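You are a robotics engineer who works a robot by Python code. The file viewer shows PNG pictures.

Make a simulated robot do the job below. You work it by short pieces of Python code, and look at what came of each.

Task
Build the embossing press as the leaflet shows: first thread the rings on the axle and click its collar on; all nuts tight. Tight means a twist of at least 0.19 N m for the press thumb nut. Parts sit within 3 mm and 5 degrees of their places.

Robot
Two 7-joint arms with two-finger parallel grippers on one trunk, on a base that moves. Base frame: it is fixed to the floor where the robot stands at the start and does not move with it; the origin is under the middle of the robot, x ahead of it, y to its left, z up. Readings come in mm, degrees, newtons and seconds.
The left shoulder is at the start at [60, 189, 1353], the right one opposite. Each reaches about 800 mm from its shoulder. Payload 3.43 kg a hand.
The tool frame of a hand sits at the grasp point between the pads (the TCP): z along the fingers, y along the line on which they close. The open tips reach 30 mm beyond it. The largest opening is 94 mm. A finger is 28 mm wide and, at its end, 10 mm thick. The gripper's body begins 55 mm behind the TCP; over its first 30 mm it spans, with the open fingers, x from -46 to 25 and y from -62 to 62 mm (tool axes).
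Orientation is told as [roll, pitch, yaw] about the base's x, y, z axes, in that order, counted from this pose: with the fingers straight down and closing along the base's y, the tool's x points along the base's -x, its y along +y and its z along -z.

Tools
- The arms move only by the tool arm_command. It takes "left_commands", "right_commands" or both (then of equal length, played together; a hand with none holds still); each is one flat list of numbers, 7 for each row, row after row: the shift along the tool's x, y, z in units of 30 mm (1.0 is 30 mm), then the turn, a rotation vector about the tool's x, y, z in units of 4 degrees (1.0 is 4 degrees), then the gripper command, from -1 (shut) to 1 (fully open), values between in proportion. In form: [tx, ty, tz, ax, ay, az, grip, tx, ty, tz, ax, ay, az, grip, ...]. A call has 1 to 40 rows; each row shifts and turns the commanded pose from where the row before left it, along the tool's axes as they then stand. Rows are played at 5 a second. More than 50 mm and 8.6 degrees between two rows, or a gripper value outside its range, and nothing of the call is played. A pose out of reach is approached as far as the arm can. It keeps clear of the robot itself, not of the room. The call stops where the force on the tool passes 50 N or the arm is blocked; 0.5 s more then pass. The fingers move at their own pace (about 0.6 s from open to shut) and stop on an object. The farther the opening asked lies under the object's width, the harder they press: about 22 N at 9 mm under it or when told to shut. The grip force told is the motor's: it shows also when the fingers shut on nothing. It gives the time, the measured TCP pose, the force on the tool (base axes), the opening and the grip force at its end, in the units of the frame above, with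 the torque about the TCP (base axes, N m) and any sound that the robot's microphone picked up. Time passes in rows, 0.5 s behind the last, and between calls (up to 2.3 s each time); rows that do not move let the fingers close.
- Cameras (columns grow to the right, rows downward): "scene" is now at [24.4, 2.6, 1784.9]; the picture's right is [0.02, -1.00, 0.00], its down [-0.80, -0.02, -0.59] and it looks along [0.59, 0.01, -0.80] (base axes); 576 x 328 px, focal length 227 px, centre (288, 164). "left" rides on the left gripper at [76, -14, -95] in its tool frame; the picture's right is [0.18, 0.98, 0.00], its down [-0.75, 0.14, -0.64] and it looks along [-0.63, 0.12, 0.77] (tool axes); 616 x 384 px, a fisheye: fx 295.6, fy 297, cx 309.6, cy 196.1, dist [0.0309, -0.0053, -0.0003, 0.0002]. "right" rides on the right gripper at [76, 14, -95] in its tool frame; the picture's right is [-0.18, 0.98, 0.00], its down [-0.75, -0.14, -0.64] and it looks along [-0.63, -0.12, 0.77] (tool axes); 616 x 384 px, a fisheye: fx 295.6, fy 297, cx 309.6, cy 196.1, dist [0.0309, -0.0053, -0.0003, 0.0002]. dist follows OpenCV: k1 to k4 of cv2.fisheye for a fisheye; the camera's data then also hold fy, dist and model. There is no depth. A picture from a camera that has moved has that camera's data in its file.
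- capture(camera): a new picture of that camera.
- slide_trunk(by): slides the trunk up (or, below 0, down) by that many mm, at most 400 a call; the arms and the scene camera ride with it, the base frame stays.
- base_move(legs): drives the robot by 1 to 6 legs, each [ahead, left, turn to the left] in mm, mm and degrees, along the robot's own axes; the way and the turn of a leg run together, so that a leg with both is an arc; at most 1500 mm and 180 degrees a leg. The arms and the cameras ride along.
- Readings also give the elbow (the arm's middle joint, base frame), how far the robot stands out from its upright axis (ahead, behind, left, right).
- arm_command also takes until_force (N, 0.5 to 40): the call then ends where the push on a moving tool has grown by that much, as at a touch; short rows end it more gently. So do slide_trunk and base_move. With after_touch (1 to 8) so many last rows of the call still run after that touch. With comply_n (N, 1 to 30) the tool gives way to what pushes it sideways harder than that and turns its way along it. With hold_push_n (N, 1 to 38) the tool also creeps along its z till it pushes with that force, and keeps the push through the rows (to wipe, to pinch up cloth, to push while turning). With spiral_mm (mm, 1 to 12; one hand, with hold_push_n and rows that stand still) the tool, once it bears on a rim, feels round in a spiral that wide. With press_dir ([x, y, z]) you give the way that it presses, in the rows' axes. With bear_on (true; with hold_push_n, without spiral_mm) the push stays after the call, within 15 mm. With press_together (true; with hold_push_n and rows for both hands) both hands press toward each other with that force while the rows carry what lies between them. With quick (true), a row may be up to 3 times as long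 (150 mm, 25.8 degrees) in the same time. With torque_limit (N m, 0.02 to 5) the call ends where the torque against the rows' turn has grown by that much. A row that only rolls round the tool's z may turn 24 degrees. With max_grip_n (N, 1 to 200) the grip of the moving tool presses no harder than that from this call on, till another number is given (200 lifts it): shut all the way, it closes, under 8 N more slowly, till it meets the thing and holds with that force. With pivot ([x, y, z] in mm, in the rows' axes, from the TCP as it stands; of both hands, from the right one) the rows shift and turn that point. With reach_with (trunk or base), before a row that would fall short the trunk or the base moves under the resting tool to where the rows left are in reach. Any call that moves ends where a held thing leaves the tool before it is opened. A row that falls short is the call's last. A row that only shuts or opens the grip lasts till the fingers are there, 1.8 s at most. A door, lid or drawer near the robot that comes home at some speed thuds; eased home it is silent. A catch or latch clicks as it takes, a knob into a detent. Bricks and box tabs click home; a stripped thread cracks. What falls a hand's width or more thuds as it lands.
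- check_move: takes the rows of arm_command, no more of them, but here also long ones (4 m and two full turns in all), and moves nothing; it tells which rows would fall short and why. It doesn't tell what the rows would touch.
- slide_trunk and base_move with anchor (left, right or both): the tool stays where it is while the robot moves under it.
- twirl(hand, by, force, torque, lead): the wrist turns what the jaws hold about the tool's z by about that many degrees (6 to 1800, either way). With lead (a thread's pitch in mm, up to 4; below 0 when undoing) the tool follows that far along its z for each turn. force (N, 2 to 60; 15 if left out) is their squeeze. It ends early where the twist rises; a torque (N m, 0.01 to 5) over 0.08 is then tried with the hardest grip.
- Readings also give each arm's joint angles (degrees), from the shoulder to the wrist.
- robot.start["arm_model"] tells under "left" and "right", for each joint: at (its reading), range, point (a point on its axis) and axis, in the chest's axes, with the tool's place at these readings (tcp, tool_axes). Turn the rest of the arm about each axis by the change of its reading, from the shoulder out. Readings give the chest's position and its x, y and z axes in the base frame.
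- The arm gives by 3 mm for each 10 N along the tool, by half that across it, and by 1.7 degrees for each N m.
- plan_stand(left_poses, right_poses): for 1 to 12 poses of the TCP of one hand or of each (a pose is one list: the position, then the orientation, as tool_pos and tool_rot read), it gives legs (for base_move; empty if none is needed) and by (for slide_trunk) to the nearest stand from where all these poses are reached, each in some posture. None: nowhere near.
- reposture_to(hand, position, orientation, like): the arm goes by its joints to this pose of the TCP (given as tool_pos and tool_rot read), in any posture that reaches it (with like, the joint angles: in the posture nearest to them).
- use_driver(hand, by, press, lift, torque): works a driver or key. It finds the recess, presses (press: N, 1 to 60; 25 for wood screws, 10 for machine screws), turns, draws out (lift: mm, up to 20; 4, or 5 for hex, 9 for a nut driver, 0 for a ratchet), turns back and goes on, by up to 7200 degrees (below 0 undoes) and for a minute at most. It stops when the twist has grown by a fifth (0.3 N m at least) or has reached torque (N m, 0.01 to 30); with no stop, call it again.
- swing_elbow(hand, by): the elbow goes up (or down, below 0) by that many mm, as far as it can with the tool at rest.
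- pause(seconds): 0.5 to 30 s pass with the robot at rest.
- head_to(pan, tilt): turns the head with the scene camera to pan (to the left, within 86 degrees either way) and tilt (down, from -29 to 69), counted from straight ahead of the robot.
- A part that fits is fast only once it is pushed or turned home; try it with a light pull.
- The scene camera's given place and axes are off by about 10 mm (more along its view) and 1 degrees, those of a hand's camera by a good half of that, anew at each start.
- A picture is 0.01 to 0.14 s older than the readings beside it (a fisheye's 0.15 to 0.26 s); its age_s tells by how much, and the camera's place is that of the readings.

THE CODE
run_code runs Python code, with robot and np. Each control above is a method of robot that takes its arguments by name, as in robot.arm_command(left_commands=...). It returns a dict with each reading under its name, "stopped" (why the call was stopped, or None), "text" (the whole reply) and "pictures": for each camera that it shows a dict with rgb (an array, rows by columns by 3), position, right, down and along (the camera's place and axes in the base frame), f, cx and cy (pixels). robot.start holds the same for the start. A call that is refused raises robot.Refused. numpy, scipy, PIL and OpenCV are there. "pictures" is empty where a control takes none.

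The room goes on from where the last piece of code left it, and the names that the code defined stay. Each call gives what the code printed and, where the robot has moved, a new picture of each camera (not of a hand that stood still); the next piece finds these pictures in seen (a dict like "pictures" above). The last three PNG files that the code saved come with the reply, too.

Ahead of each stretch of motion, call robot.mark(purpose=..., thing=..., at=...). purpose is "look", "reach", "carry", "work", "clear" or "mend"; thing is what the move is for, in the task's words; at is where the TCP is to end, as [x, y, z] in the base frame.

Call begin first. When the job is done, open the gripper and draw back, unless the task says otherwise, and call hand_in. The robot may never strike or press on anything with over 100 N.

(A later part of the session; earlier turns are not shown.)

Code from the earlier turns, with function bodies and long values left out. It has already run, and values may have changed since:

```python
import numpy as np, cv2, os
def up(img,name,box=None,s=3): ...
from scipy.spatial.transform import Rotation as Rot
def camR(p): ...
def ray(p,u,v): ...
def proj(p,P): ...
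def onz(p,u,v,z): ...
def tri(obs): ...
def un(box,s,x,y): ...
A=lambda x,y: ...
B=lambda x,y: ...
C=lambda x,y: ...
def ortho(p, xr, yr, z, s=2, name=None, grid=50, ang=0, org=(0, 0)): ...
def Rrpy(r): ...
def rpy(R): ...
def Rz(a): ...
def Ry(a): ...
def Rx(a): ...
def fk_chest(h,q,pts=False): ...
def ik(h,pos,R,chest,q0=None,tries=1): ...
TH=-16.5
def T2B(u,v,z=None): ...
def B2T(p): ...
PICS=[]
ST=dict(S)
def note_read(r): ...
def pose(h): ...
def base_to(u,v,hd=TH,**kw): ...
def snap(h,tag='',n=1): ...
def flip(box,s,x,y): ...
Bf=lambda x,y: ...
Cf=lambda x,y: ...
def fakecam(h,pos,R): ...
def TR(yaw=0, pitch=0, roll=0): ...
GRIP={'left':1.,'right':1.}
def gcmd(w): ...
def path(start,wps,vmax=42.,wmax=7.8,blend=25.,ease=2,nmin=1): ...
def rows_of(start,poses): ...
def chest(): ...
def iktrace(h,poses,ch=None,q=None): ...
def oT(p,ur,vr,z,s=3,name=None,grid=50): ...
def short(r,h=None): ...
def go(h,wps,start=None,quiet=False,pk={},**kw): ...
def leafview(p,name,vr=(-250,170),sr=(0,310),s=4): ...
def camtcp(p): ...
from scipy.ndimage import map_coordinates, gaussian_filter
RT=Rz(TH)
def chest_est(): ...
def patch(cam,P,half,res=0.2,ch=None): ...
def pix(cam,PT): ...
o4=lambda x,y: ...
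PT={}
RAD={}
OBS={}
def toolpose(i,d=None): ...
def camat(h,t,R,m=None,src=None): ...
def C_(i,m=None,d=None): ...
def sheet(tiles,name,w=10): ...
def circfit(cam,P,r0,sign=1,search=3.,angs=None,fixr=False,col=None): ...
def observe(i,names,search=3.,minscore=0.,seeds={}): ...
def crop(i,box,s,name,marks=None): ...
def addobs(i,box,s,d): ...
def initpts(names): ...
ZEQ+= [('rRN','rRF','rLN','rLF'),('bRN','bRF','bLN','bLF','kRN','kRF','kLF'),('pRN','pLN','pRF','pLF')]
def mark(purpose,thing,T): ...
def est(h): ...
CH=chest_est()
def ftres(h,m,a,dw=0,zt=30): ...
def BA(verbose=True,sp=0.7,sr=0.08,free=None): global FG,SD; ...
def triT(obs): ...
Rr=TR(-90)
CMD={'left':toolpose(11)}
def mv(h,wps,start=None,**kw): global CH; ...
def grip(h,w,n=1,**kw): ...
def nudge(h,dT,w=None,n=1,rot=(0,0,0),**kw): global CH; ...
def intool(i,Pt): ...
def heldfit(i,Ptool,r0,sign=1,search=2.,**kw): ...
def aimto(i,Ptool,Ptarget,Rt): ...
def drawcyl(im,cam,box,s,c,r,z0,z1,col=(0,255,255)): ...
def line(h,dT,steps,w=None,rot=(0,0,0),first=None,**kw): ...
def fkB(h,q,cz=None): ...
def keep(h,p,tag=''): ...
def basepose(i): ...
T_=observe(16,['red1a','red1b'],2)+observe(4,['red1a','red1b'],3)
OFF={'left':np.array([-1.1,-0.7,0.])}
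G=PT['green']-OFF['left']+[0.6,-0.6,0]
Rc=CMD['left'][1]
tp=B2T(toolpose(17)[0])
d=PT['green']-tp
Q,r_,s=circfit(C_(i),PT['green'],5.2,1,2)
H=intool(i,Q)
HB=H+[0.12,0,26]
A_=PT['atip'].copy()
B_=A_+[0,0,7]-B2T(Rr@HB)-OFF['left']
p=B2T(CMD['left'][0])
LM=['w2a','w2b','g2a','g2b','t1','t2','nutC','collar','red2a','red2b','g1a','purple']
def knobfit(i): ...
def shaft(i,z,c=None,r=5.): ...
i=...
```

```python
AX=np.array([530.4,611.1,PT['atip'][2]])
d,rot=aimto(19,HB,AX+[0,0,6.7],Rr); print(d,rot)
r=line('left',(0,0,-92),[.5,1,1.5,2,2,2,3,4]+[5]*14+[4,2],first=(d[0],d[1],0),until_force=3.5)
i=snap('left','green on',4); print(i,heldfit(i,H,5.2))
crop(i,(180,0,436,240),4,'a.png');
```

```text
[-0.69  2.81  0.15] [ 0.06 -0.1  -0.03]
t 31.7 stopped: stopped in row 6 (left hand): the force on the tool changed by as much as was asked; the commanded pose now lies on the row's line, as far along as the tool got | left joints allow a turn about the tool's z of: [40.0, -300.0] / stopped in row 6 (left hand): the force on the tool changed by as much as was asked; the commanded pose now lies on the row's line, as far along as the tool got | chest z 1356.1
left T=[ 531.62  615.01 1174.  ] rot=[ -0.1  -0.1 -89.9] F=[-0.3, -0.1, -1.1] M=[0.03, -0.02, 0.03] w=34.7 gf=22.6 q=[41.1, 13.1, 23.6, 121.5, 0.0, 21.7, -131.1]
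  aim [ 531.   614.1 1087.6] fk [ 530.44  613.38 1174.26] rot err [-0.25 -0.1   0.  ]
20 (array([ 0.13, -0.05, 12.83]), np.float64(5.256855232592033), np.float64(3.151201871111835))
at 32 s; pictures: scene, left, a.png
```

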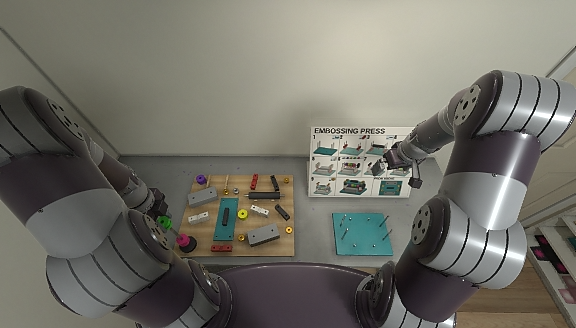

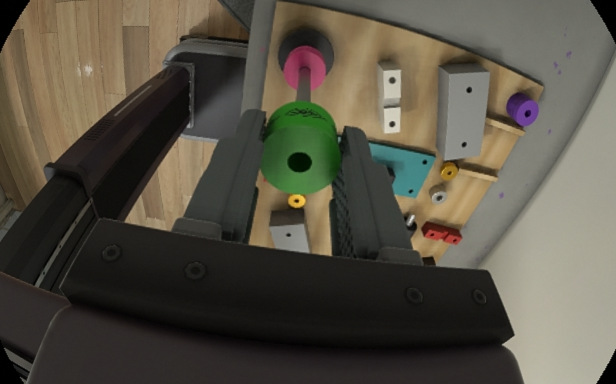

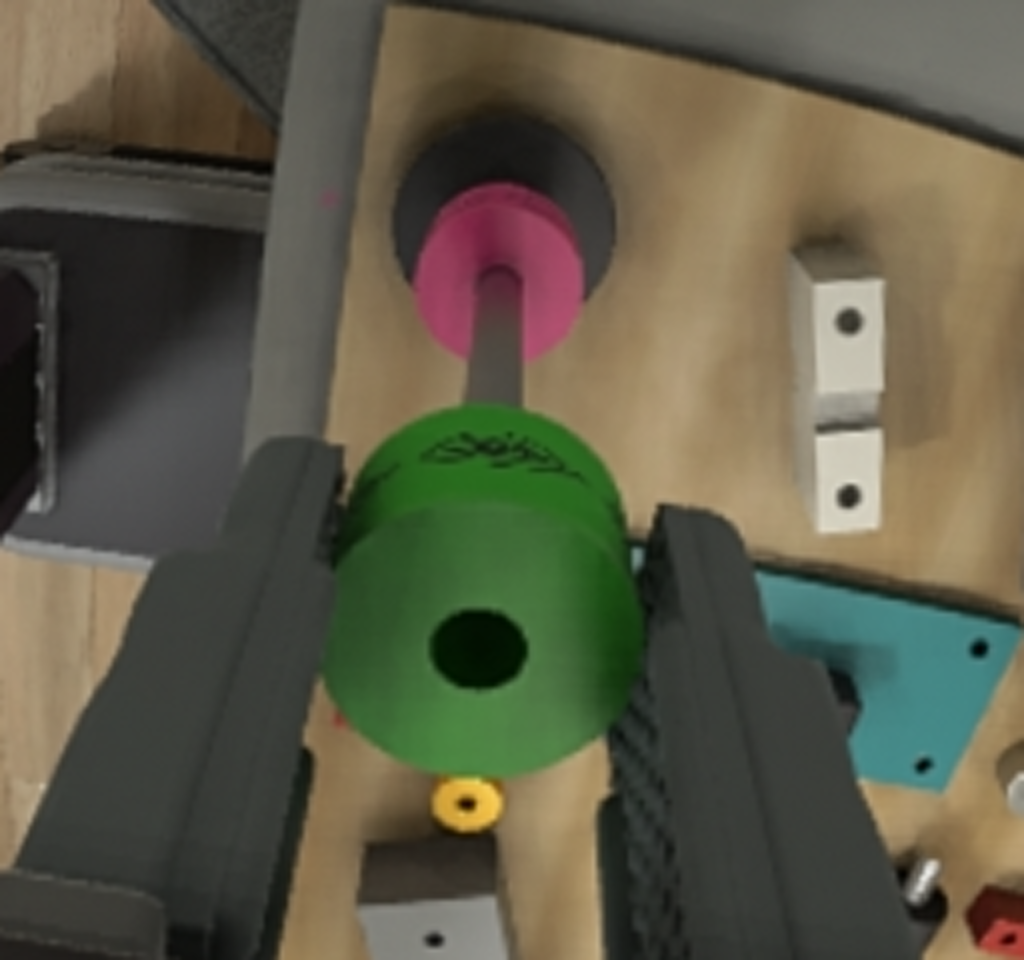

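```python
observe(20,LM+['nutB'],2,0.8); BA(20)
print('pink on axle',circfit(C_(20),PT['afl']+[0,0,26],18,0,2,angs=np.r_[-110:-25:3,25:110:3],col=[1,-1,0]),shaft(20,1075))
print(B2T(toolpose(20)[0]),rpy(toolpose(20)[1]),intool(20,AX),HB)
for i in range(12,21):
    a=PICS[i].get('aim')
    if a is not None: print(i,B2T(toolpose(i)[0])-B2T(a[0]))
```

```text
mount L [-5.26  4.29  0.53  0.01 -0.15 -0.92] [0.39 0.17 0.61 0.05 0.06 0.06] [13.48  2.02]
mount R [-0.35 -2.15 11.42  0.23 -0.93  0.07] [0.5  0.37 0.6  0.12 0.14 0.1 ]
20 left 13 rms 0.14 [-0.3  -0.53 -0.4   0.01  0.04 -0.03] []
pink on axle (array([ 530.45,  611.8 , 1016.69]), np.float64(18.135029187852858), np.float64(1.7953987986527242)) (array([ 530.99,  610.89, 1075.  ]), np.float64(9.810101333605012))
[ 530.73  613.18 1173.56] [  -0.14    0.02 -106.5 ] [-2.09 -0.23 39.65] [ 0.25 -0.1  38.83]
17 [0.37 0.06 1.2 ]
18 [ 0.62 -1.36 -0.03]
19 [-0.43 -3.18 -0.25]
20 [-0.07 -0.69 -0.62]
at 32 s; pictures: none, as the robot has not moved
```

```python
def onstop(h,p0,p1,Rn):
    """after a stop the commanded pose lies on the line, as far as the tool got"""
    a=est(h)[0]-RT@OFF[h]; e=(p1-p0)/np.linalg.norm(p1-p0); return (p0+e*np.dot(a-p0,e),Rn)
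def line(h,dT,steps,w=None,rot=(0,0,0),first=None,wait=0,**kw):
    p,R=CMD[h]; g=GRIP[h] if w is None else (gcmd(w) if w>0 else -1.); cs=np.r_[[0]*wait,np.cumsum(steps)/np.sum(steps)]; f0=np.zeros(3) if first is None else np.array(first,float)
    Rn=Rot.from_rotvec(RT@np.radians(rot)).as_matrix()@R
    ps=[(p+RT@(f0+np.array(dT,float)*c),Rn,g) for c in cs]
    r=note_read(robot.arm_command(**{h+'_commands':rows_of((p,R),ps)},**kw)); GRIP[h]=g
    CMD[h]=ps[-1][:2] if r['stopped'] is None else onstop(h,p+RT@f0,ps[-1][0],Rn); short(r,h)
    f,Rf=fkB(h,ST[h+'_joint angles']); print('  aim',B2T(ps[-1][0]),'cmd',B2T(CMD[h][0]),'fk',B2T(f),'rot err',np.degrees(RT.T@Rot.from_matrix(Rf@ps[-1][1].T).as_rotvec()))
    return r
def short(r,h=None):
    out=[]
    for hh in ([h] if h else ['left','right']):
        if hh+'_tool_pos' in r:
            out.append('%s T=%s rot=%s F(T)=%s M(T)=%s w=%s gf=%s q=%s'%(hh,B2T(r[hh+'_tool_pos']),np.array(r[hh+'_tool_rot'])-[0,0,TH],B2T(r.get(hh+'_ft_force')),B2T(r.get(hh+'_wrist_torque')),r.get(hh+'_grip_width'),r.get(hh+'_finger_force'),r.get(hh+'_joint angles')))
    known=('t:','left_','right_','trunk travel','robot x','stands out','chest','head pan','left joints allow','right joints allow')
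    ex=[l for l in r['text'].split('\n') if not l.startswith(known) and l!=r['stopped']]
    print('t',r.get('t'),'stopped:',r['stopped'],'|',' / '.join(ex),'| chest z',r.get('chest position',[0,0,0])[2]); print('\n'.join(out))
CMD['left']=(T2B(531.0,614.1,1173.8),Rc)
r=line('left',(0,0,-87.5),[1,1,1.5,2,3,4]+[5]*14+[4,2],first=(0,-2.1,1.5),wait=3,until_force=3.5)
i=snap('left','green on',4); print(i,heldfit(i,H,5.2))
crop(i,(180,0,436,240),4,'a.png');
```

```text
t 36.9 stopped: None |  | chest z 1356.1
left T=[ 531.56  614.16 1088.7 ] rot=[ -0.1  -0.1 -89.9] F(T)=[ 0.84 -0.38 -1.  ] M(T)=[-0.01 -0.01 -0.02] w=34.7 gf=21.8 q=[40.9, 25.7, 31.0, 115.4, 0.1, 7.9, -131.0]
  aim [ 531.   612.  1087.8] cmd [ 531.   612.  1087.8] fk [ 531.41  612.86 1089.41] rot err [-0.33 -0.03  0.  ]
21 (array([ 0.2 , -0.02, 12.83]), np.float64(5.434290664431087), np.float64(1.0116680530138038))
at 37 s; pictures: scene, left, a.png
```

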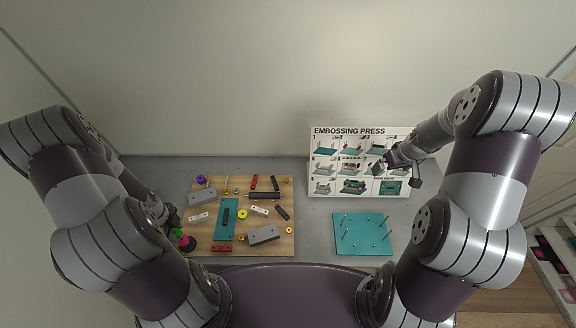

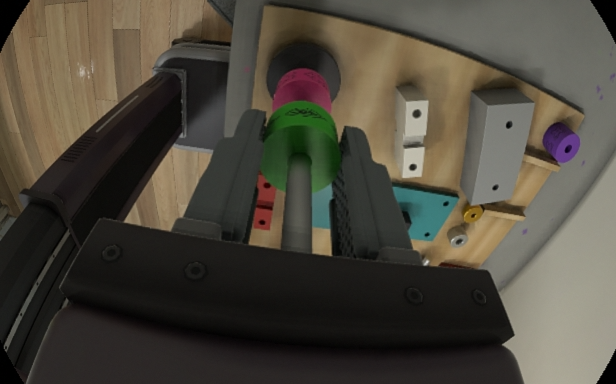

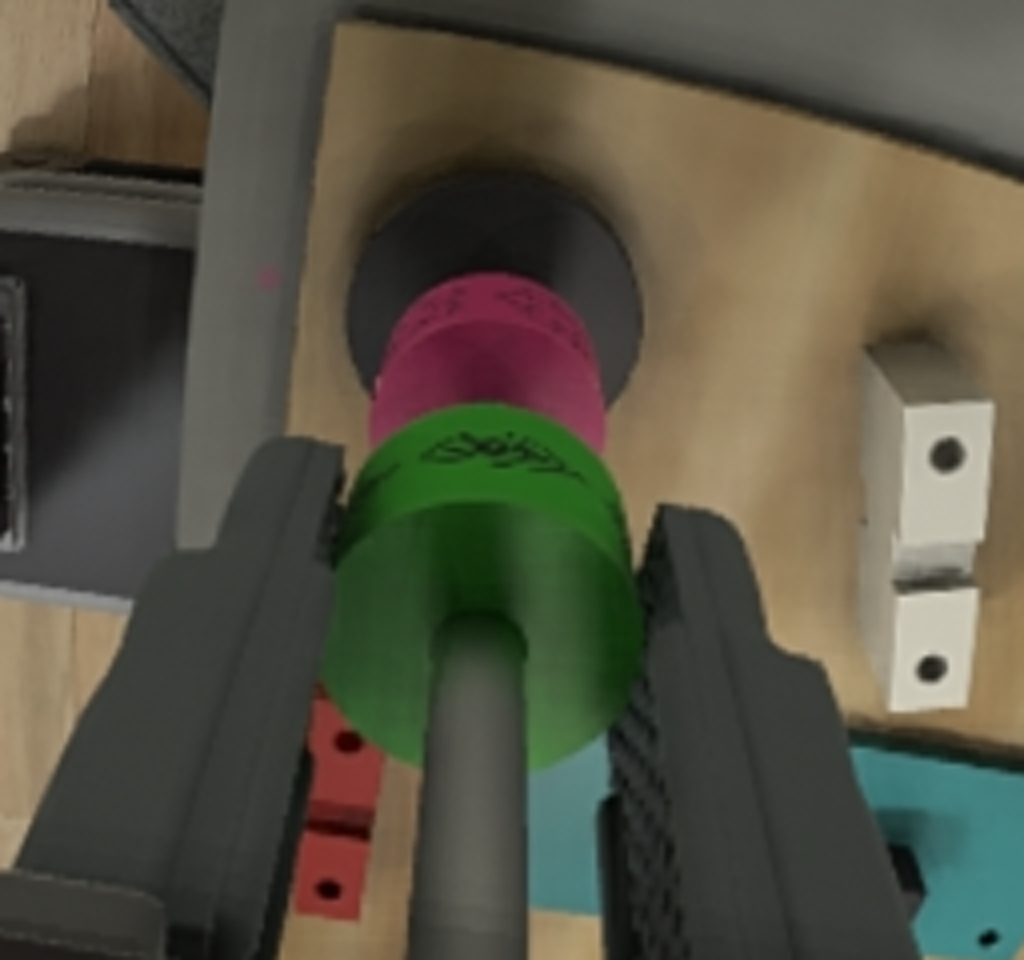

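```python
observe(21,['w2a','w2b','g2a','g2b','t1','t2','nutC','collar','purple','red1a','red1b'],3,0.8); BA(21); print(B2T(toolpose(21)[0])-B2T(CMD['left'][0]))
def go(h,wps,start=None,quiet=False,pk={},still=0,**kw):
    st=(pose(h) if start is None else start)+(GRIP[h],)
    W=[];g=GRIP[h]
    for w in wps:
        g=g if len(w)<3 else w[2]; W.append((np.array(w[0],float),w[1],g))
    ps=path(st,W,**pk); ps+= [ps[-1]]*still; rows=rows_of(st,ps)
    assert len(ps)<=40,len(ps)
    r=note_read(robot.arm_command(**{h+'_commands':rows},**kw)); GRIP[h]=g
    if not quiet: print('rows',len(ps)); short(r,h)
    return r
OFF['left']=np.array([0.3,0.,0.5])
mark('clear','green ring',(531,611,1180))
r=grip('left',50,2)
p=B2T(CMD['left'][0]); G=PT['yellow']-OFF['left']
mark('reach','yellow ring',(G[0],G[1],987))
r=mv('left',[((p[0],p[1],1195),Rc),((G[0],G[1],1055),Rc),((G[0],G[1],987),Rc)],pk=dict(blend=40),still=1)
i=snap('left','at yellow',4); print(i)
crop(i,(100,0,516,300),3,'a.png',{n:PT[n] for n in PT});
```

```text
mount L [-5.24  4.28  0.53  0.01 -0.15 -0.91] [0.38 0.16 0.6  0.04 0.05 0.06] [13.49  2.03]
mount R [-0.33 -2.14 11.42  0.23 -0.93  0.07] [0.5  0.37 0.6  0.12 0.14 0.1 ]
21 left 11 rms 0.15 [ 0.06 -0.49  0.77 -0.01 -0.02 -0.04] []
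[0.54 0.67 1.59]
t 38.3 stopped: None |  | chest z 1356.1
left T=[ 532.3   612.71 1088.4 ] rot=[ -0.1  -0.1 -89.9] F(T)=[0.83 0.35 0.4 ] M(T)=[-0.01 -0.03 -0.02] w=49.8 gf=0.2 q=[40.8, 25.8, 31.1, 115.4, -0.2, 7.8, -130.6]
rows 13
t 41.2 stopped: None |  | chest z 1355.9
left T=[642.01 424.73 987.6 ] rot=[ -0.3   0.  -90. ] F(T)=[ 0.28 -0.23  0.4 ] M(T)=[-0.   -0.02  0.  ] w=49.8 gf=0.1 q=[0.5, 46.2, 33.1, 96.7, 0.2, 4.0, -90.7]
  aim [643.43 423.43 987.  ] fk [641.12 424.45 988.93] rot err [-0.33 -0.02  0.01]
22
at 41 s; pictures: scene, left, a.png
```

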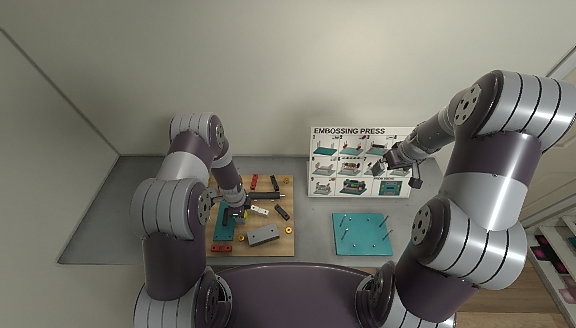

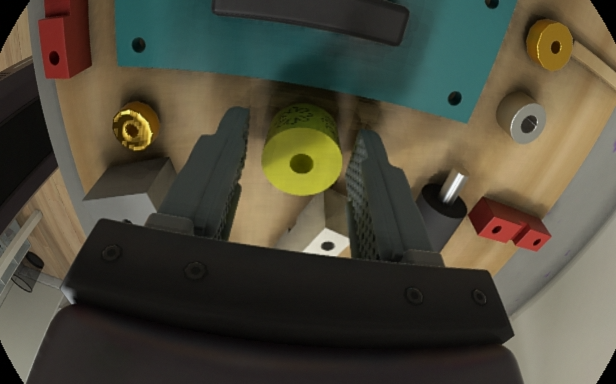

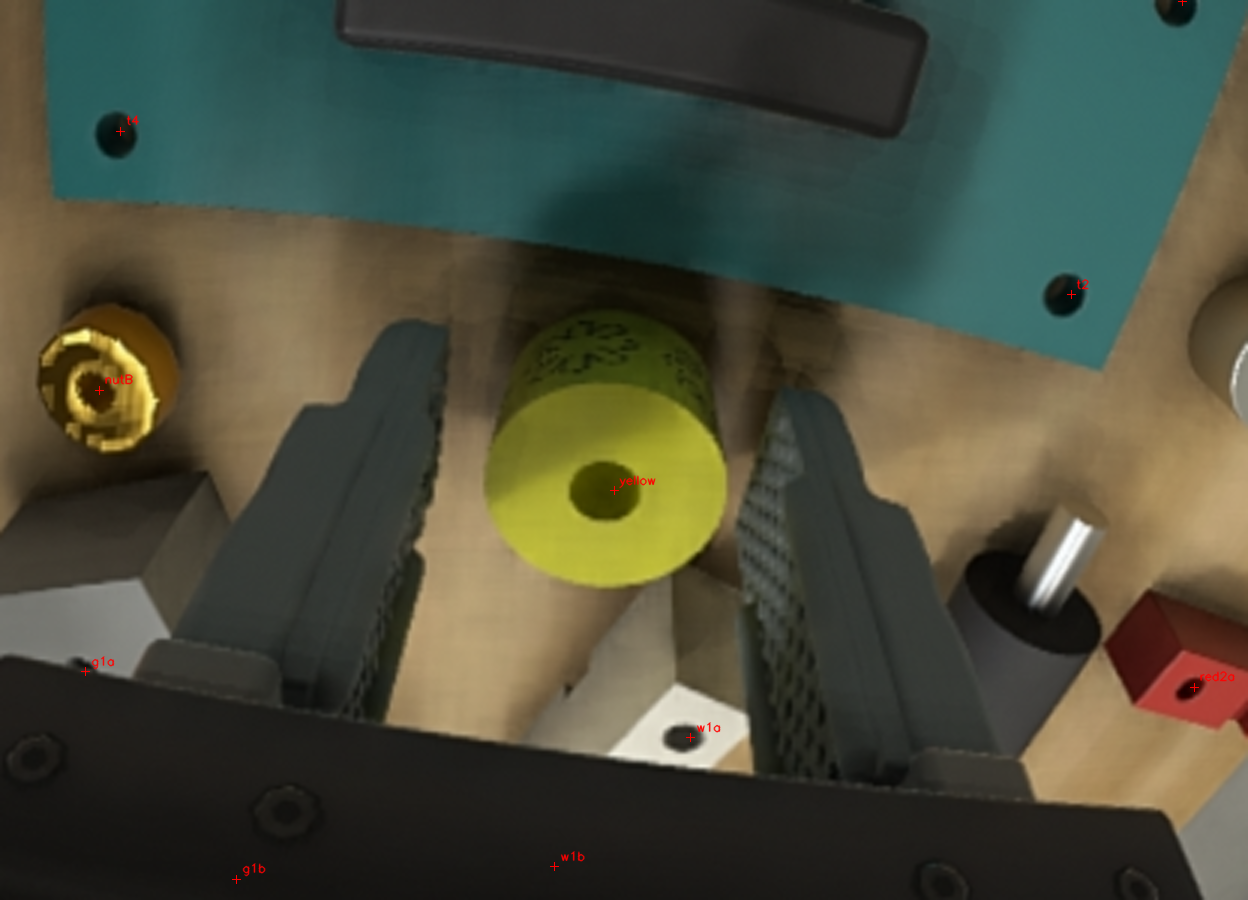

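```python
lm=['t4','t2','w1a','red2a','red2b','collar','nutC','red1b']
observe(22,lm+['yellow'],2); BA(22)
tp=B2T(toolpose(22)[0]); print(tp,tp-B2T(CMD['left'][0]),PT['yellow'])
r=grip('left',0,3)
i=snap('left','hold yellow',4); observe(i,lm,2); BA(False)
Q,r_,s=circfit(C_(i),PT['yellow'],5.2,1,2); H=intool(i,Q); print(i,Q,r_,H,B2T(toolpose(i)[0]))
HB=H+[0.12,0,26]
AX=np.array([531.0,611.6,1134.]); OFF['left']=np.array([0.,-0.3,0.5])
B_=AX+[0,0,6]-B2T(Rr@HB)-OFF['left']; print(B_)
mark('carry','yellow ring',(AX[0],AX[1],1087))
p=B2T(CMD['left'][0])
assert 33<ST['left_grip_width']<37
r=mv('left',[((p[0],p[1],1080),Rc),((B_[0]+25,B_[1]-40,B_[2]+18),Rc),(B_,Rc)],pk=dict(blend=30,ease=3),still=2)
i=snap('left','yellow over tip',4); print(i,heldfit(i,H,5.2))
observe(i,LM,3,0.8); BA(i)
print('green on axle',circfit(C_(i),PT['afl']+[0,0,52],18,0,3,angs=np.r_[-110:-25:3,25:110:3],col=[-1,1,0]),shaft(i,1075))
print(B2T(toolpose(i)[0]),B2T(toolpose(i)[0])-B2T(CMD['left'][0]),intool(i,AX),HB)
crop(i,(180,0,436,240),4,'a.png');
```

```text
mount L [-5.08  4.36  0.34  0.04 -0.17 -0.9 ] [0.37 0.16 0.59 0.04 0.05 0.06] [13.51  2.15]
mount R [-0.21 -2.13 11.28  0.23 -0.94  0.07] [0.49 0.37 0.59 0.12 0.14 0.1 ]
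22 left 9 rms 0.17 [ 0.97  0.44  0.02 -0.    0.09 -0.05] []
[642.39 424.62 988.14] [-1.04  1.19  1.14] [643.46 423.38 974.13]
t 42.2 stopped: None |  | chest z 1355.9
left T=[642.13 424.66 987.3 ] rot=[ -0.3   0.  -90. ] F(T)=[-0.58 -0.17  0.  ] M(T)=[-0.01 -0.01  0.02] w=34.6 gf=22.2 q=[0.4, 46.3, 33.1, 96.7, -0.1, 4.1, -90.4]
23 [641.39 422.69 974.21] 5.225406128810489 [-1.11 -0.12 13.34] [641.58 423.8  987.55]
[ 531.12  612.89 1178.84]
rows 14
t 45.1 stopped: None |  | chest z 1356.7
left T=[ 531.2   611.14 1179.4 ] rot=[ -0.2   0.1 -90. ] F(T)=[ 0.65  0.61 -1.4 ] M(T)=[-0.02 -0.01  0.01] w=34.6 gf=21.8 q=[40.6, 10.9, 25.4, 120.6, -0.2, 23.1, -130.4]
  aim [ 531.12  612.89 1178.84] fk [ 530.62  610.41 1180.09] rot err [-0.26  0.02  0.02]
24 (array([-1.1 , -0.12, 13.34]), np.float64(5.2252904023279765), np.float64(3.4610971799118393))
mount L [-5.04  4.37  0.31  0.04 -0.18 -0.89] [0.36 0.15 0.58 0.04 0.05 0.06] [13.51  2.17]
mount R [-0.19 -2.12 11.25  0.22 -0.94  0.07] [0.49 0.37 0.58 0.12 0.14 0.1 ]
24 left 12 rms 0.18 [-0.33  0.08  0.04 -0.03 -0.01  0.02] []
green on axle (array([ 530.46,  611.2 , 1042.71]), np.float64(18.07905205724476), np.float64(2.080415882770721)) (array([ 530.63,  611.04, 1075.  ]), np.float64(9.695977865744915))
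[ 530.64  611.   1179.34] [-0.48 -1.9   0.49] [ 0.55  0.42 45.34] [-0.99 -0.12 39.34]
at 45 s; pictures: scene, left, a.png
```

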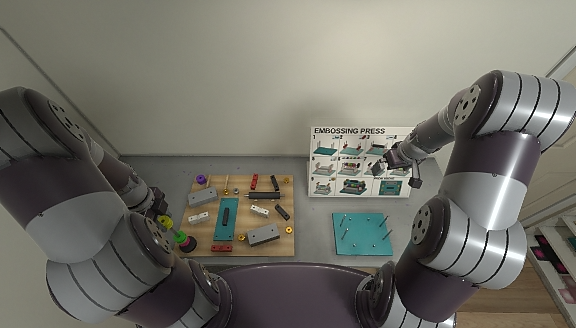

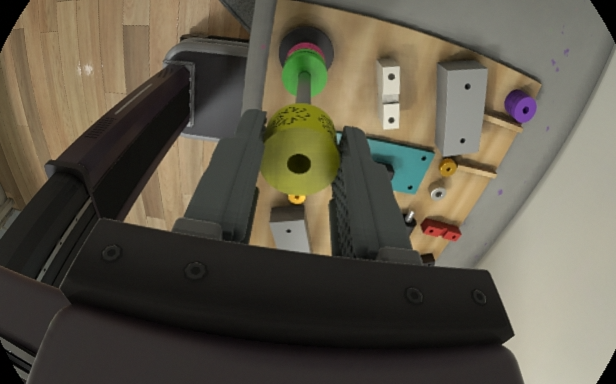

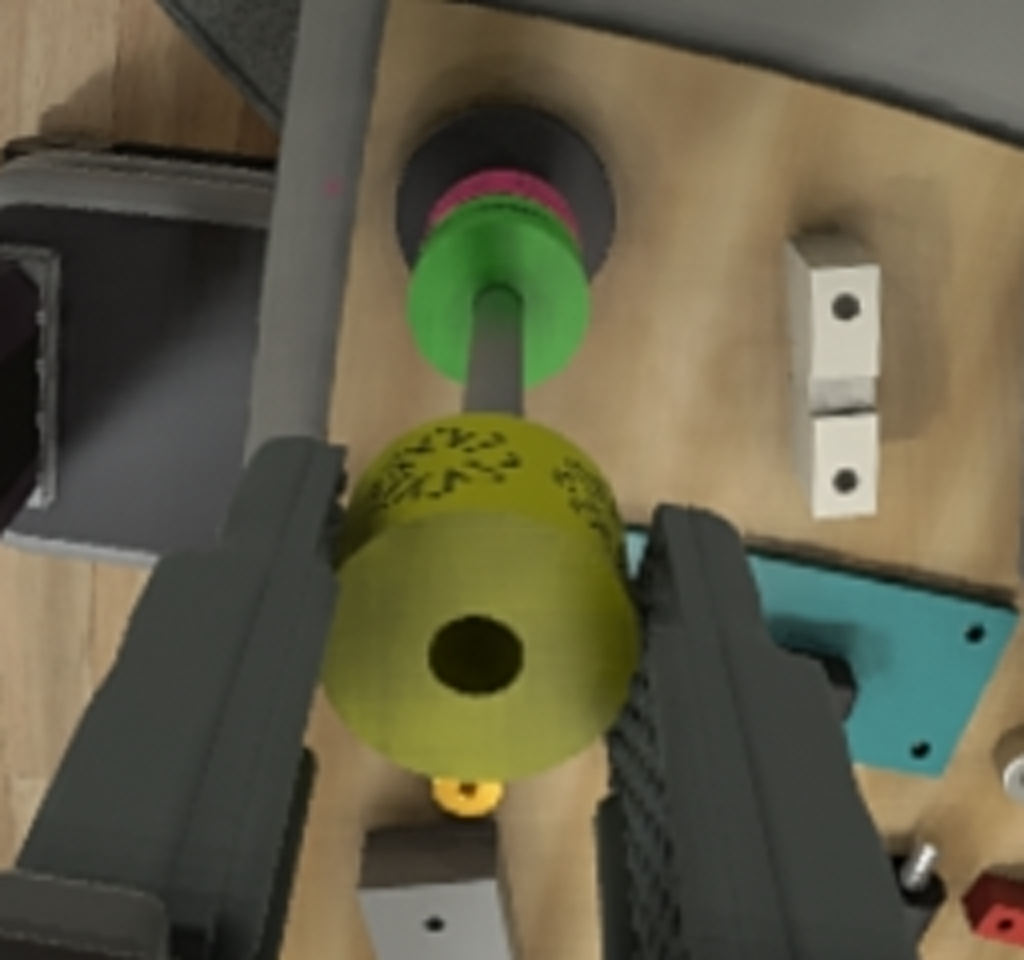

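```python
r=line('left',(0,0,-91),[1.5,2,2,2,2.5,3,4]+[5]*14+[4],first=(0,0.2,0),until_force=3.5)
i=snap('left','yellow on',4); print(i,heldfit(i,H,5.2))
crop(i,(180,0,436,240),3,'a.png');
```

```text
t 49.9 stopped: None |  | chest z 1356.7
left T=[ 530.95  613.04 1087.8 ] rot=[ -0.2   0.1 -90. ] F(T)=[ 0.06 -0.92 -1.3 ] M(T)=[-0.04 -0.02  0.03] w=34.6 gf=22.7 q=[41.0, 24.4, 33.6, 114.0, -0.3, 8.0, -130.7]
  aim [ 531.12  613.09 1087.84] cmd [ 531.12  613.09 1087.84] fk [ 529.77  612.25 1088.25] rot err [-0.29 -0.    0.01]
25 (array([-1.05, -0.11, 13.34]), np.float64(5.404238541355605), np.float64(1.0993331071396897))
at 50 s; pictures: scene, left, a.png
```

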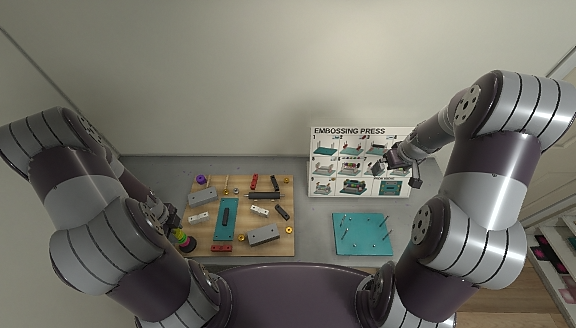

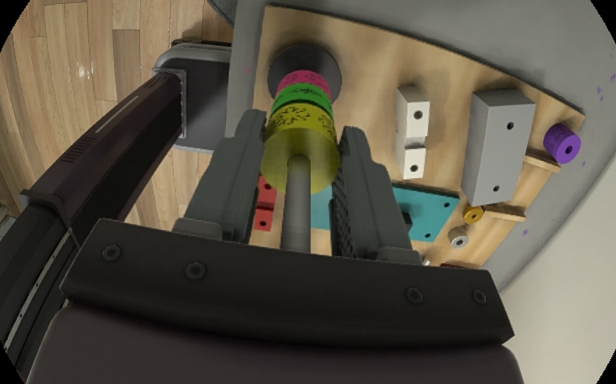

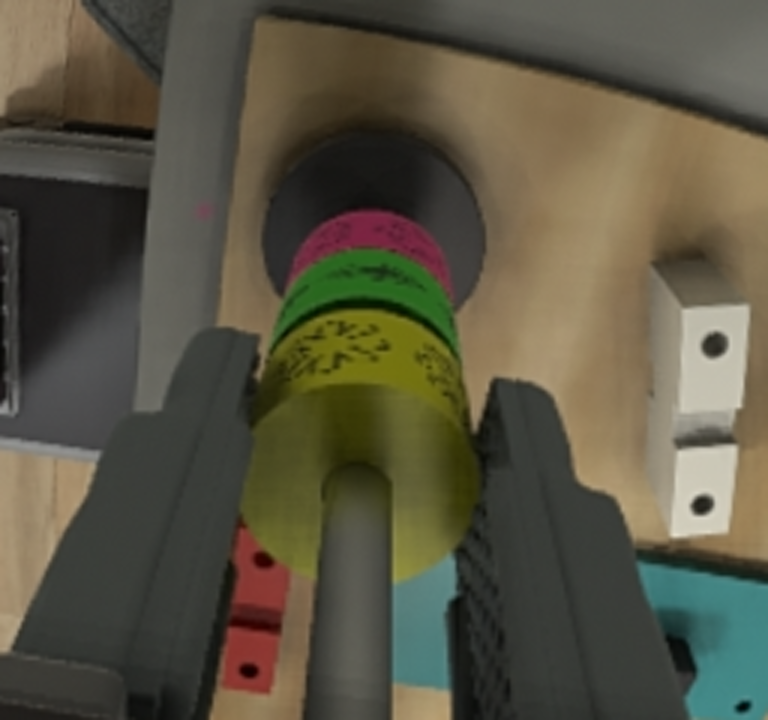

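```python
observe(25,['w2a','w2b','g2a','g2b','t1','t2','nutC','collar','purple','red1a','red1b'],3,0.8); BA(25); print(B2T(toolpose(25)[0])-B2T(CMD['left'][0]))
OFF['left']=np.array([-0.4,-0.4,0.6])
mark('clear','yellow ring',(531,611,1180))
r=grip('left',50,2)
p=B2T(CMD['left'][0]); G=PT['purple']-OFF['left']+[0.5,0,0]
mark('reach','purple ring',(G[0],G[1],987))
r=mv('left',[((p[0],p[1],1195),Rc),((G[0],G[1],1055),Rc),((G[0],G[1],987),Rc)],pk=dict(blend=40),still=1)
i=snap('left','at purple',4); print(i)
observe(i,['purple','g2a','g2b','nutC'],3,0.8); OBS[(i,'s2')]=pix(C_(i),circfit(C_(i),PT['s2'],3,1,2)[0]); BA(i)
tp=B2T(toolpose(i)[0]); print(tp,tp-B2T(CMD['left'][0]),PT['purple'])
crop(i,(100,0,516,300),3,'a.png',{n:PT[n] for n in PT});
```

```text
mount L [-4.99  4.34  0.27  0.03 -0.19 -0.9 ] [0.36 0.15 0.58 0.04 0.05 0.06] [13.52  2.2 ]
mount R [-0.16 -2.12 11.22  0.22 -0.94  0.07] [0.49 0.37 0.58 0.12 0.14 0.1 ]
25 left 11 rms 0.17 [ 0.14  0.13  0.88 -0.03 -0.06  0.05] []
[-0.67 -0.38  0.66]
t 50.7 stopped: None |  | chest z 1356.7
left T=[ 531.09  613.29 1088.  ] rot=[ -0.2   0.1 -90. ] F(T)=[-0.22  0.04  0.6 ] M(T)=[-0.03  0.03  0.01] w=49.7 gf=0.0 q=[41.0, 24.4, 33.5, 113.9, -0.5, 8.1, -130.5]
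rows 15
t 54.0 stopped: None |  | chest z 1355.5
left T=[807.16 628.42 988.8 ] rot=[ -0.3   0.  -90. ] F(T)=[0.38 0.11 0.9 ] M(T)=[-0.   -0.02 -0.03] w=49.7 gf=0.0 q=[22.6, 80.2, 7.1, 46.2, -0.1, 46.4, -112.5]
  aim [809.5  628.64 987.  ] fk [806.18 628.43 989.45] rot err [-0.21 -0.09  0.04]
26
mount L [-4.96  4.35  0.24  0.03 -0.19 -0.89] [0.36 0.15 0.58 0.04 0.05 0.06] [13.53  2.22]
mount R [-0.14 -2.11 11.2   0.22 -0.95  0.08] [0.49 0.37 0.58 0.12 0.14 0.1 ]
26 left 3 rms 0.19 [-0.48  0.32  0.42  0.    0.03  0.02] []
[806.18 628.94 988.97] [-3.32  0.3   1.97] [808.67 628.2  974.24]
at 54 s; pictures: scene, left, a.png
```

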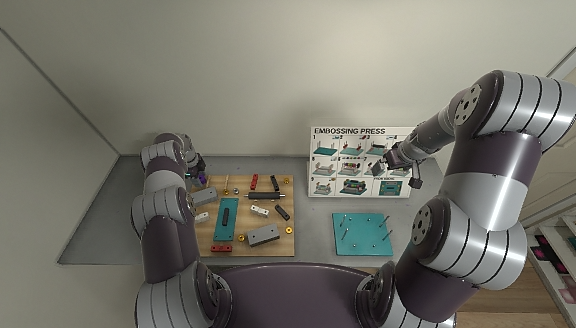

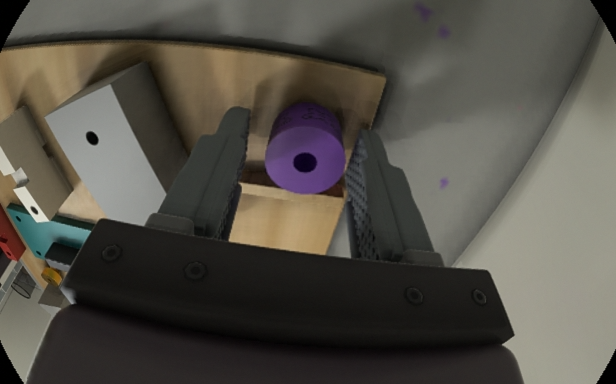

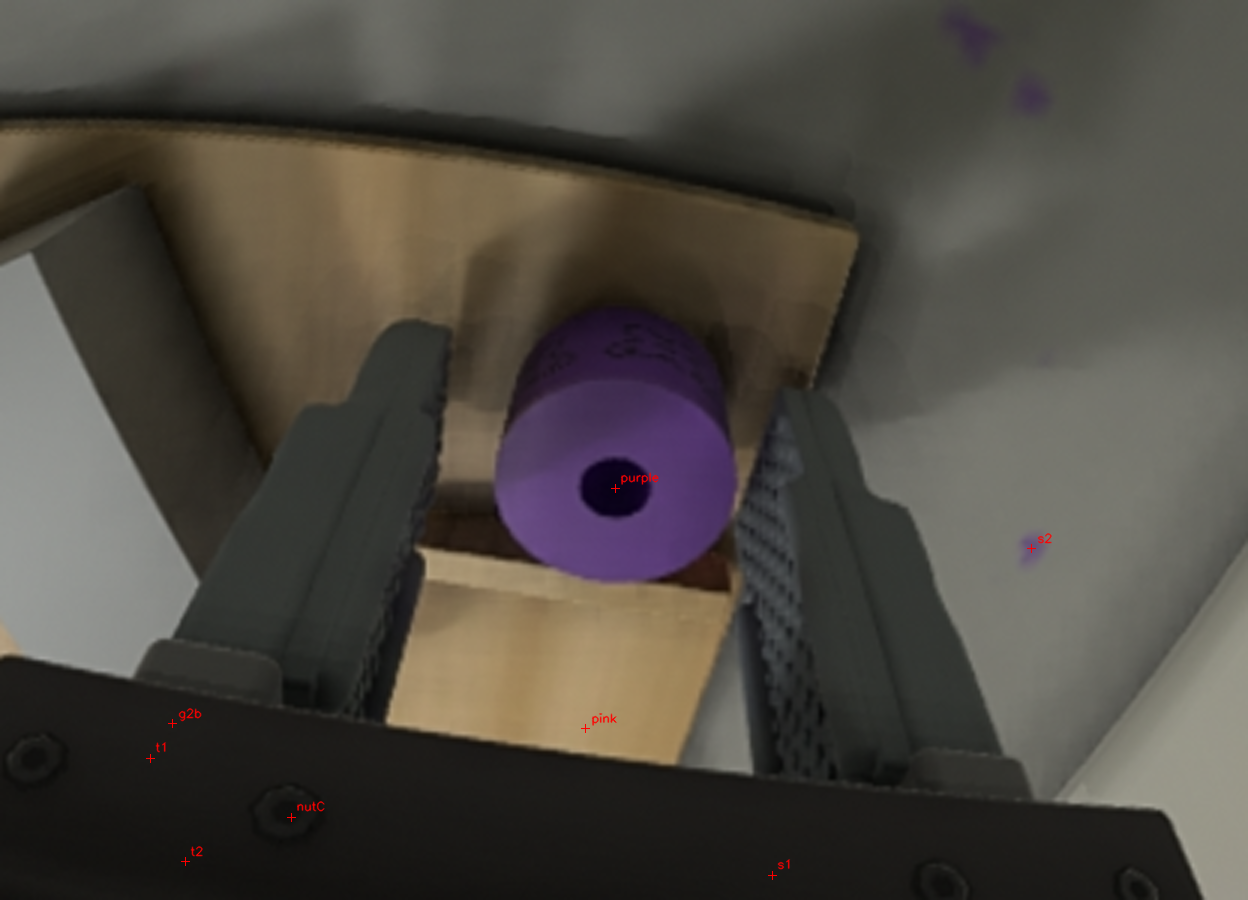

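```python
r=nudge('left',(1.0,-0.3,0),0,still=2)
i=snap('left','hold purple',4); observe(i,['g2a'],3); OBS[(i,'s2')]=pix(C_(i),circfit(C_(i),PT['s2'],3,1,3)[0]); BA(False)
Q,r_,s=circfit(C_(i),PT['purple'],5.2,1,3); H=intool(i,Q); print(i,Q,r_,H,B2T(toolpose(i)[0]))
print('outer',heldfit(i,H,18,0,1,col=[0,-1,1],angs=np.r_[-60:60:3]))
HB=H+[0.12,0,26]
AX=np.array([530.5,611.3,1134.]); OFF['left']=np.array([-0.5,-0.5,0.5])
B_=AX+[0,0,6]-B2T(Rr@HB)-OFF['left']; print(B_)
mark('carry','purple ring',(AX[0],AX[1],1110))
p=B2T(CMD['left'][0])
assert 33<ST['left_grip_width']<37
r=mv('left',[((p[0],p[1],1060),Rc),((B_[0]+50,B_[1],B_[2]+18),Rc),(B_,Rc)],pk=dict(blend=30,ease=3),still=2)
i=snap('left','purple over tip',4); print(i,heldfit(i,H,5.2))
LM.remove('purple'); observe(i,LM,3,0.8); BA(i)
print('yellow on axle',circfit(C_(i),PT['afl']+[0,0,78],18,0,3,angs=np.r_[-110:-45:3,45:110:3],col=[.5,.5,-1]))
print(B2T(toolpose(i)[0]),B2T(toolpose(i)[0])-B2T(CMD['left'][0]),intool(i,AX),HB)
crop(i,(180,0,436,240),4,'a.png');
```

```text
t 54.6 stopped: None |  | chest z 1355.5
left T=[809.21 628.2  988.9 ] rot=[ -0.3   0.  -90. ] F(T)=[-0.13  0.8  -0.1 ] M(T)=[-0.01 -0.04  0.01] w=34.8 gf=21.5 q=[22.5, 80.7, 6.8, 45.6, -0.1, 46.9, -112.4]
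  aim [810.5  628.34 987.  ] fk [807.35 627.93 989.05] rot err [-0.25  0.    0.04]
27 [808.23 627.94 974.27] 5.2429789412870615 [-0.54 -0.13 14.02] [808.4  628.46 988.3 ]
outer (array([-0.83,  2.1 , 14.02]), np.float64(19.417508922054438), np.float64(1.2149419115140028))
[ 531.13  612.22 1179.52]
rows 15
t 57.7 stopped: None |  | chest z 1359.0
left T=[ 531.17  611.23 1182.7 ] rot=[ -0.3   0.  -90. ] F(T)=[ 0.14 -0.48 -0.6 ] M(T)=[-0.01 -0.01 -0.03] w=34.8 gf=21.6 q=[40.7, 10.3, 26.1, 120.3, -0.3, 23.3, -130.4]
  aim [ 531.13  612.22 1179.52] fk [ 529.66  610.62 1182.96] rot err [-0.23  0.05  0.03]
28 (array([-0.54, -0.1 , 14.02]), np.float64(5.224743706402659), np.float64(3.0626198939056706))
mount L [-4.97  4.38  0.26  0.04 -0.19 -0.88] [0.36 0.15 0.57 0.04 0.05 0.05] [13.53  2.21]
mount R [-0.15 -2.1  11.2   0.22 -0.94  0.08] [0.49 0.37 0.58 0.12 0.14 0.1 ]
28 left 11 rms 0.14 [-0.29 -0.38 -0.6   0.    0.03 -0.02] []
yellow on axle (array([ 530.71,  611.34, 1068.69]), np.float64(18.05893924389718), np.float64(1.5785093193500126))
[ 530.04  610.36 1181.62] [-1.08 -1.86  2.1 ] [ 0.9   0.63 47.62] [-0.42 -0.13 40.02]
at 58 s; pictures: scene, left, a.png
```

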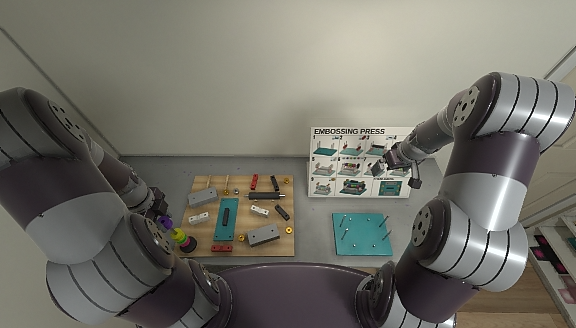

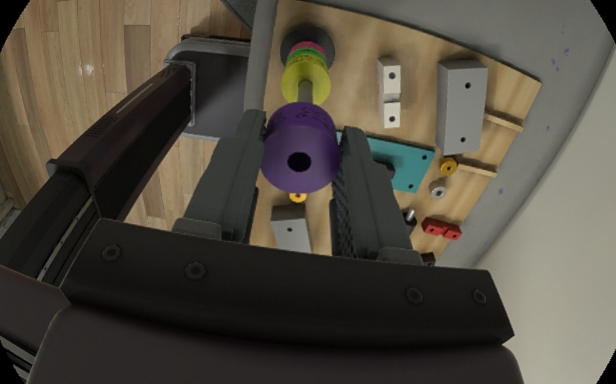

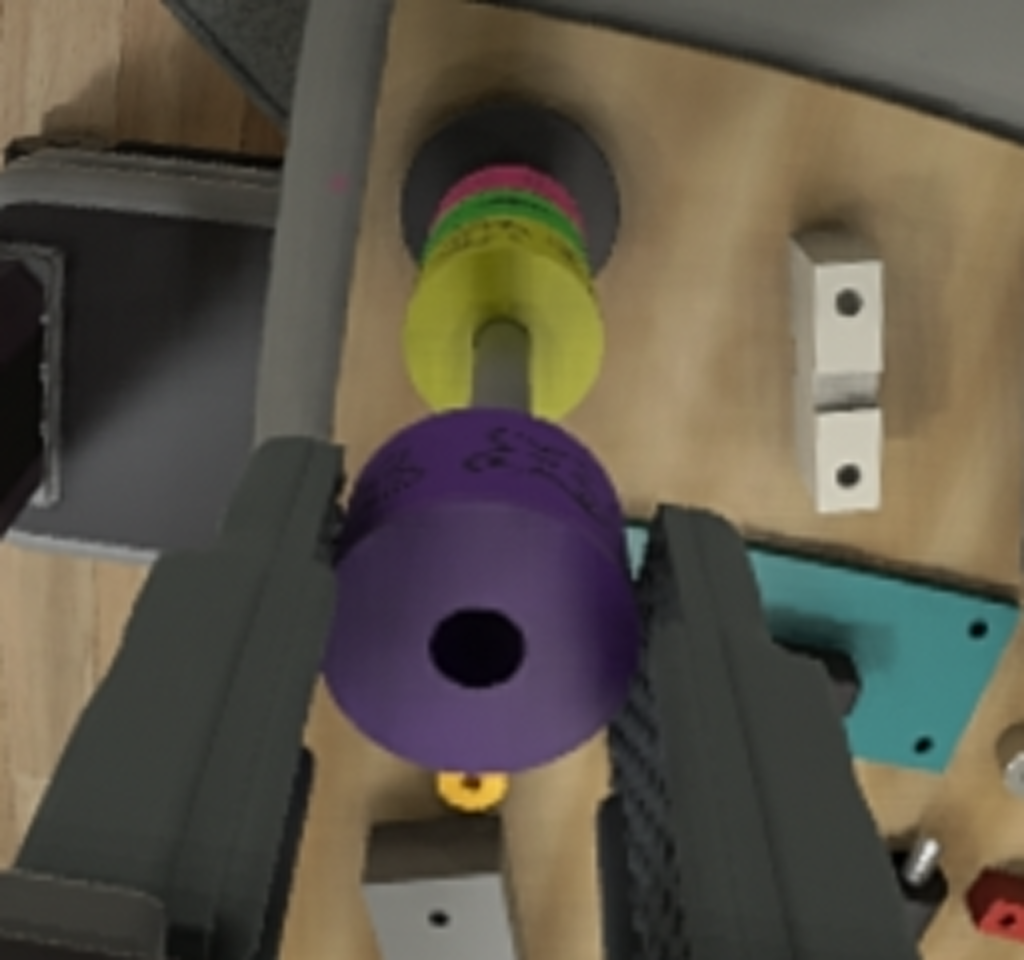

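```python
r=line('left',(0,0,-71),[1.5,2,2,2,2.5,3,4]+[5]*10+[3,1],first=(0.4,0.2,0),until_force=3.5)
i=snap('left','purple on',4); print(i,heldfit(i,H,5.2))
crop(i,(180,0,436,240),3,'a.png');
```

```text
t 61.9 stopped: None |  | chest z 1359.1
left T=[ 531.44  613.5  1108.5 ] rot=[ -0.3   0.  -90. ] F(T)=[-0.6 -0.8  1.4] M(T)=[-0.04 -0.06  0.  ] w=34.8 gf=22.0 q=[40.9, 21.0, 32.5, 115.2, -0.3, 11.3, -130.7]
  aim [ 531.53  612.42 1108.52] cmd [ 531.53  612.42 1108.52] fk [ 531.2   613.06 1110.68] rot err [-0.27  0.01 -0.09]
29 (array([-0.32, -0.15, 14.02]), np.float64(5.379142952866532), np.float64(0.9477163974452409))
at 62 s; pictures: scene, left, a.png
```

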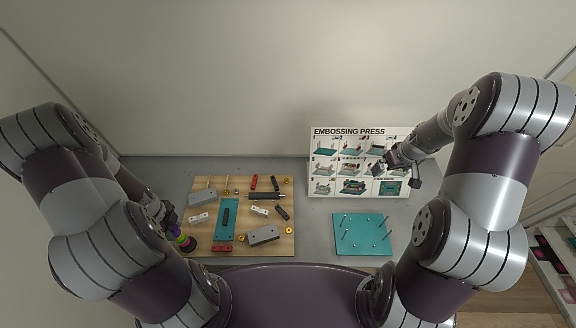

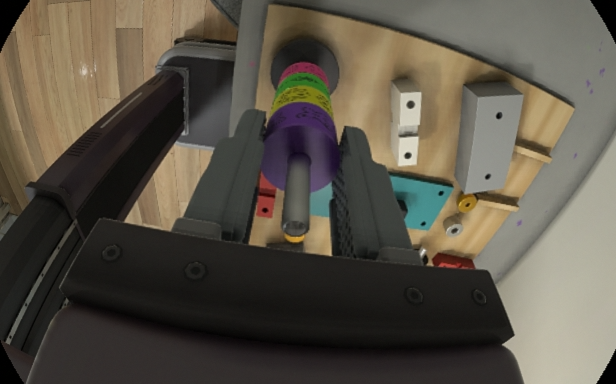

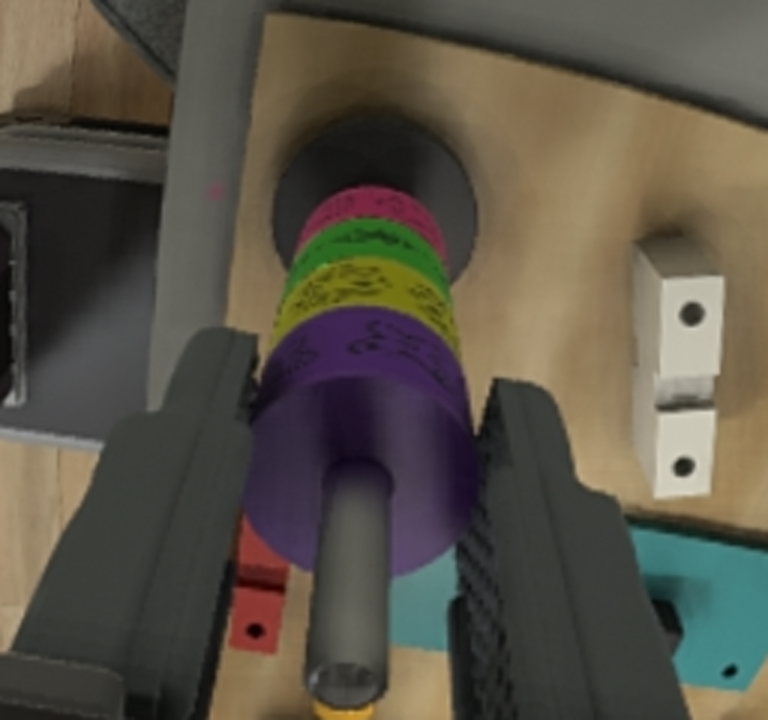

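```python
observe(29,['w2a','w2b','g2a','g2b','t1','t2','nutC','collar','red1b'],3,0.8); BA(29); print(B2T(toolpose(29)[0])-B2T(CMD['left'][0]))
print('tip seen',B2T(onz(C_(29),*un((180,0),3,347,683),1134)))
OFF['left']=np.array([-0.6,0.2,0.8])
mark('clear','purple ring',(531,611,1180))
r=grip('left',50,2)
p=B2T(CMD['left'][0]); G=PT['collar']-OFF['left']+[0.7,0,0]
mark('reach','collar',(G[0],G[1],981))
r=mv('left',[((p[0],p[1],1195),Rc,50),((G[0],G[1],1050),Rc,34),((G[0],G[1],981),Rc,34)],pk=dict(blend=40,ease=3),still=1)
i=snap('left','at collar',4); print(i)
T_=observe(i,['collar','t1','t2','nutC','t4','w1a'],3,0.8); BA(i)
tp=B2T(toolpose(i)[0]); print(tp,tp-B2T(CMD['left'][0]),PT['collar'])
crop(i,(100,0,516,300),3,'a.png',{n:PT[n] for n in PT});
```

```text
mount L [-4.98  4.39  0.28  0.04 -0.19 -0.88] [0.36 0.15 0.57 0.04 0.05 0.05] [13.52  2.2 ]
mount R [-0.16 -2.1  11.21  0.22 -0.94  0.09] [0.49 0.37 0.58 0.12 0.14 0.1 ]
29 left 9 rms 0.10 [-0.24 -0.06 -0.35 -0.01  0.02  0.03] []
[-0.61  0.59  0.61]
tip seen [ 530.98  611.74 1134.  ]
t 62.7 stopped: None |  | chest z 1359.0
left T=[ 531.22  613.54 1107.8 ] rot=[ -0.3   0.  -90. ] F(T)=[-0.8  0.6 -0.7] M(T)=[ 0.04 -0.04  0.02] w=50.0 gf=0.1 q=[41.0, 21.1, 32.6, 115.2, -0.5, 11.2, -130.5]
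rows 15
t 65.9 stopped: None |  | chest z 1359.1
left T=[754.88 467.24 981.3 ] rot=[ -0.2   0.1 -90. ] F(T)=[ 0.14 -0.48 -0.1 ] M(T)=[-0.01  0.01 -0.01] w=34.0 gf=0.1 q=[5.8, 61.3, 22.1, 71.8, -0.1, 24.8, -95.8]
  aim [754.41 467.55 981.  ] fk [754.15 467.12 983.26] rot err [-0.27 -0.02 -0.09]
30
mount L [-4.96  4.38  0.26  0.04 -0.2  -0.88] [0.35 0.14 0.57 0.04 0.05 0.05] [13.53  2.21]
mount R [-0.15 -2.1  11.2   0.22 -0.94  0.09] [0.48 0.37 0.58 0.12 0.14 0.1 ]
30 left 4 rms 1.04 [-0.12  0.3  -0.07 -0.01  0.02 -0.02] [('collar', 1.8)]
[754.6  467.38 982.09] [ 0.2  -0.17  1.09] [753.27 467.64 964.07]
at 66 s; pictures: scene, left, a.png
```

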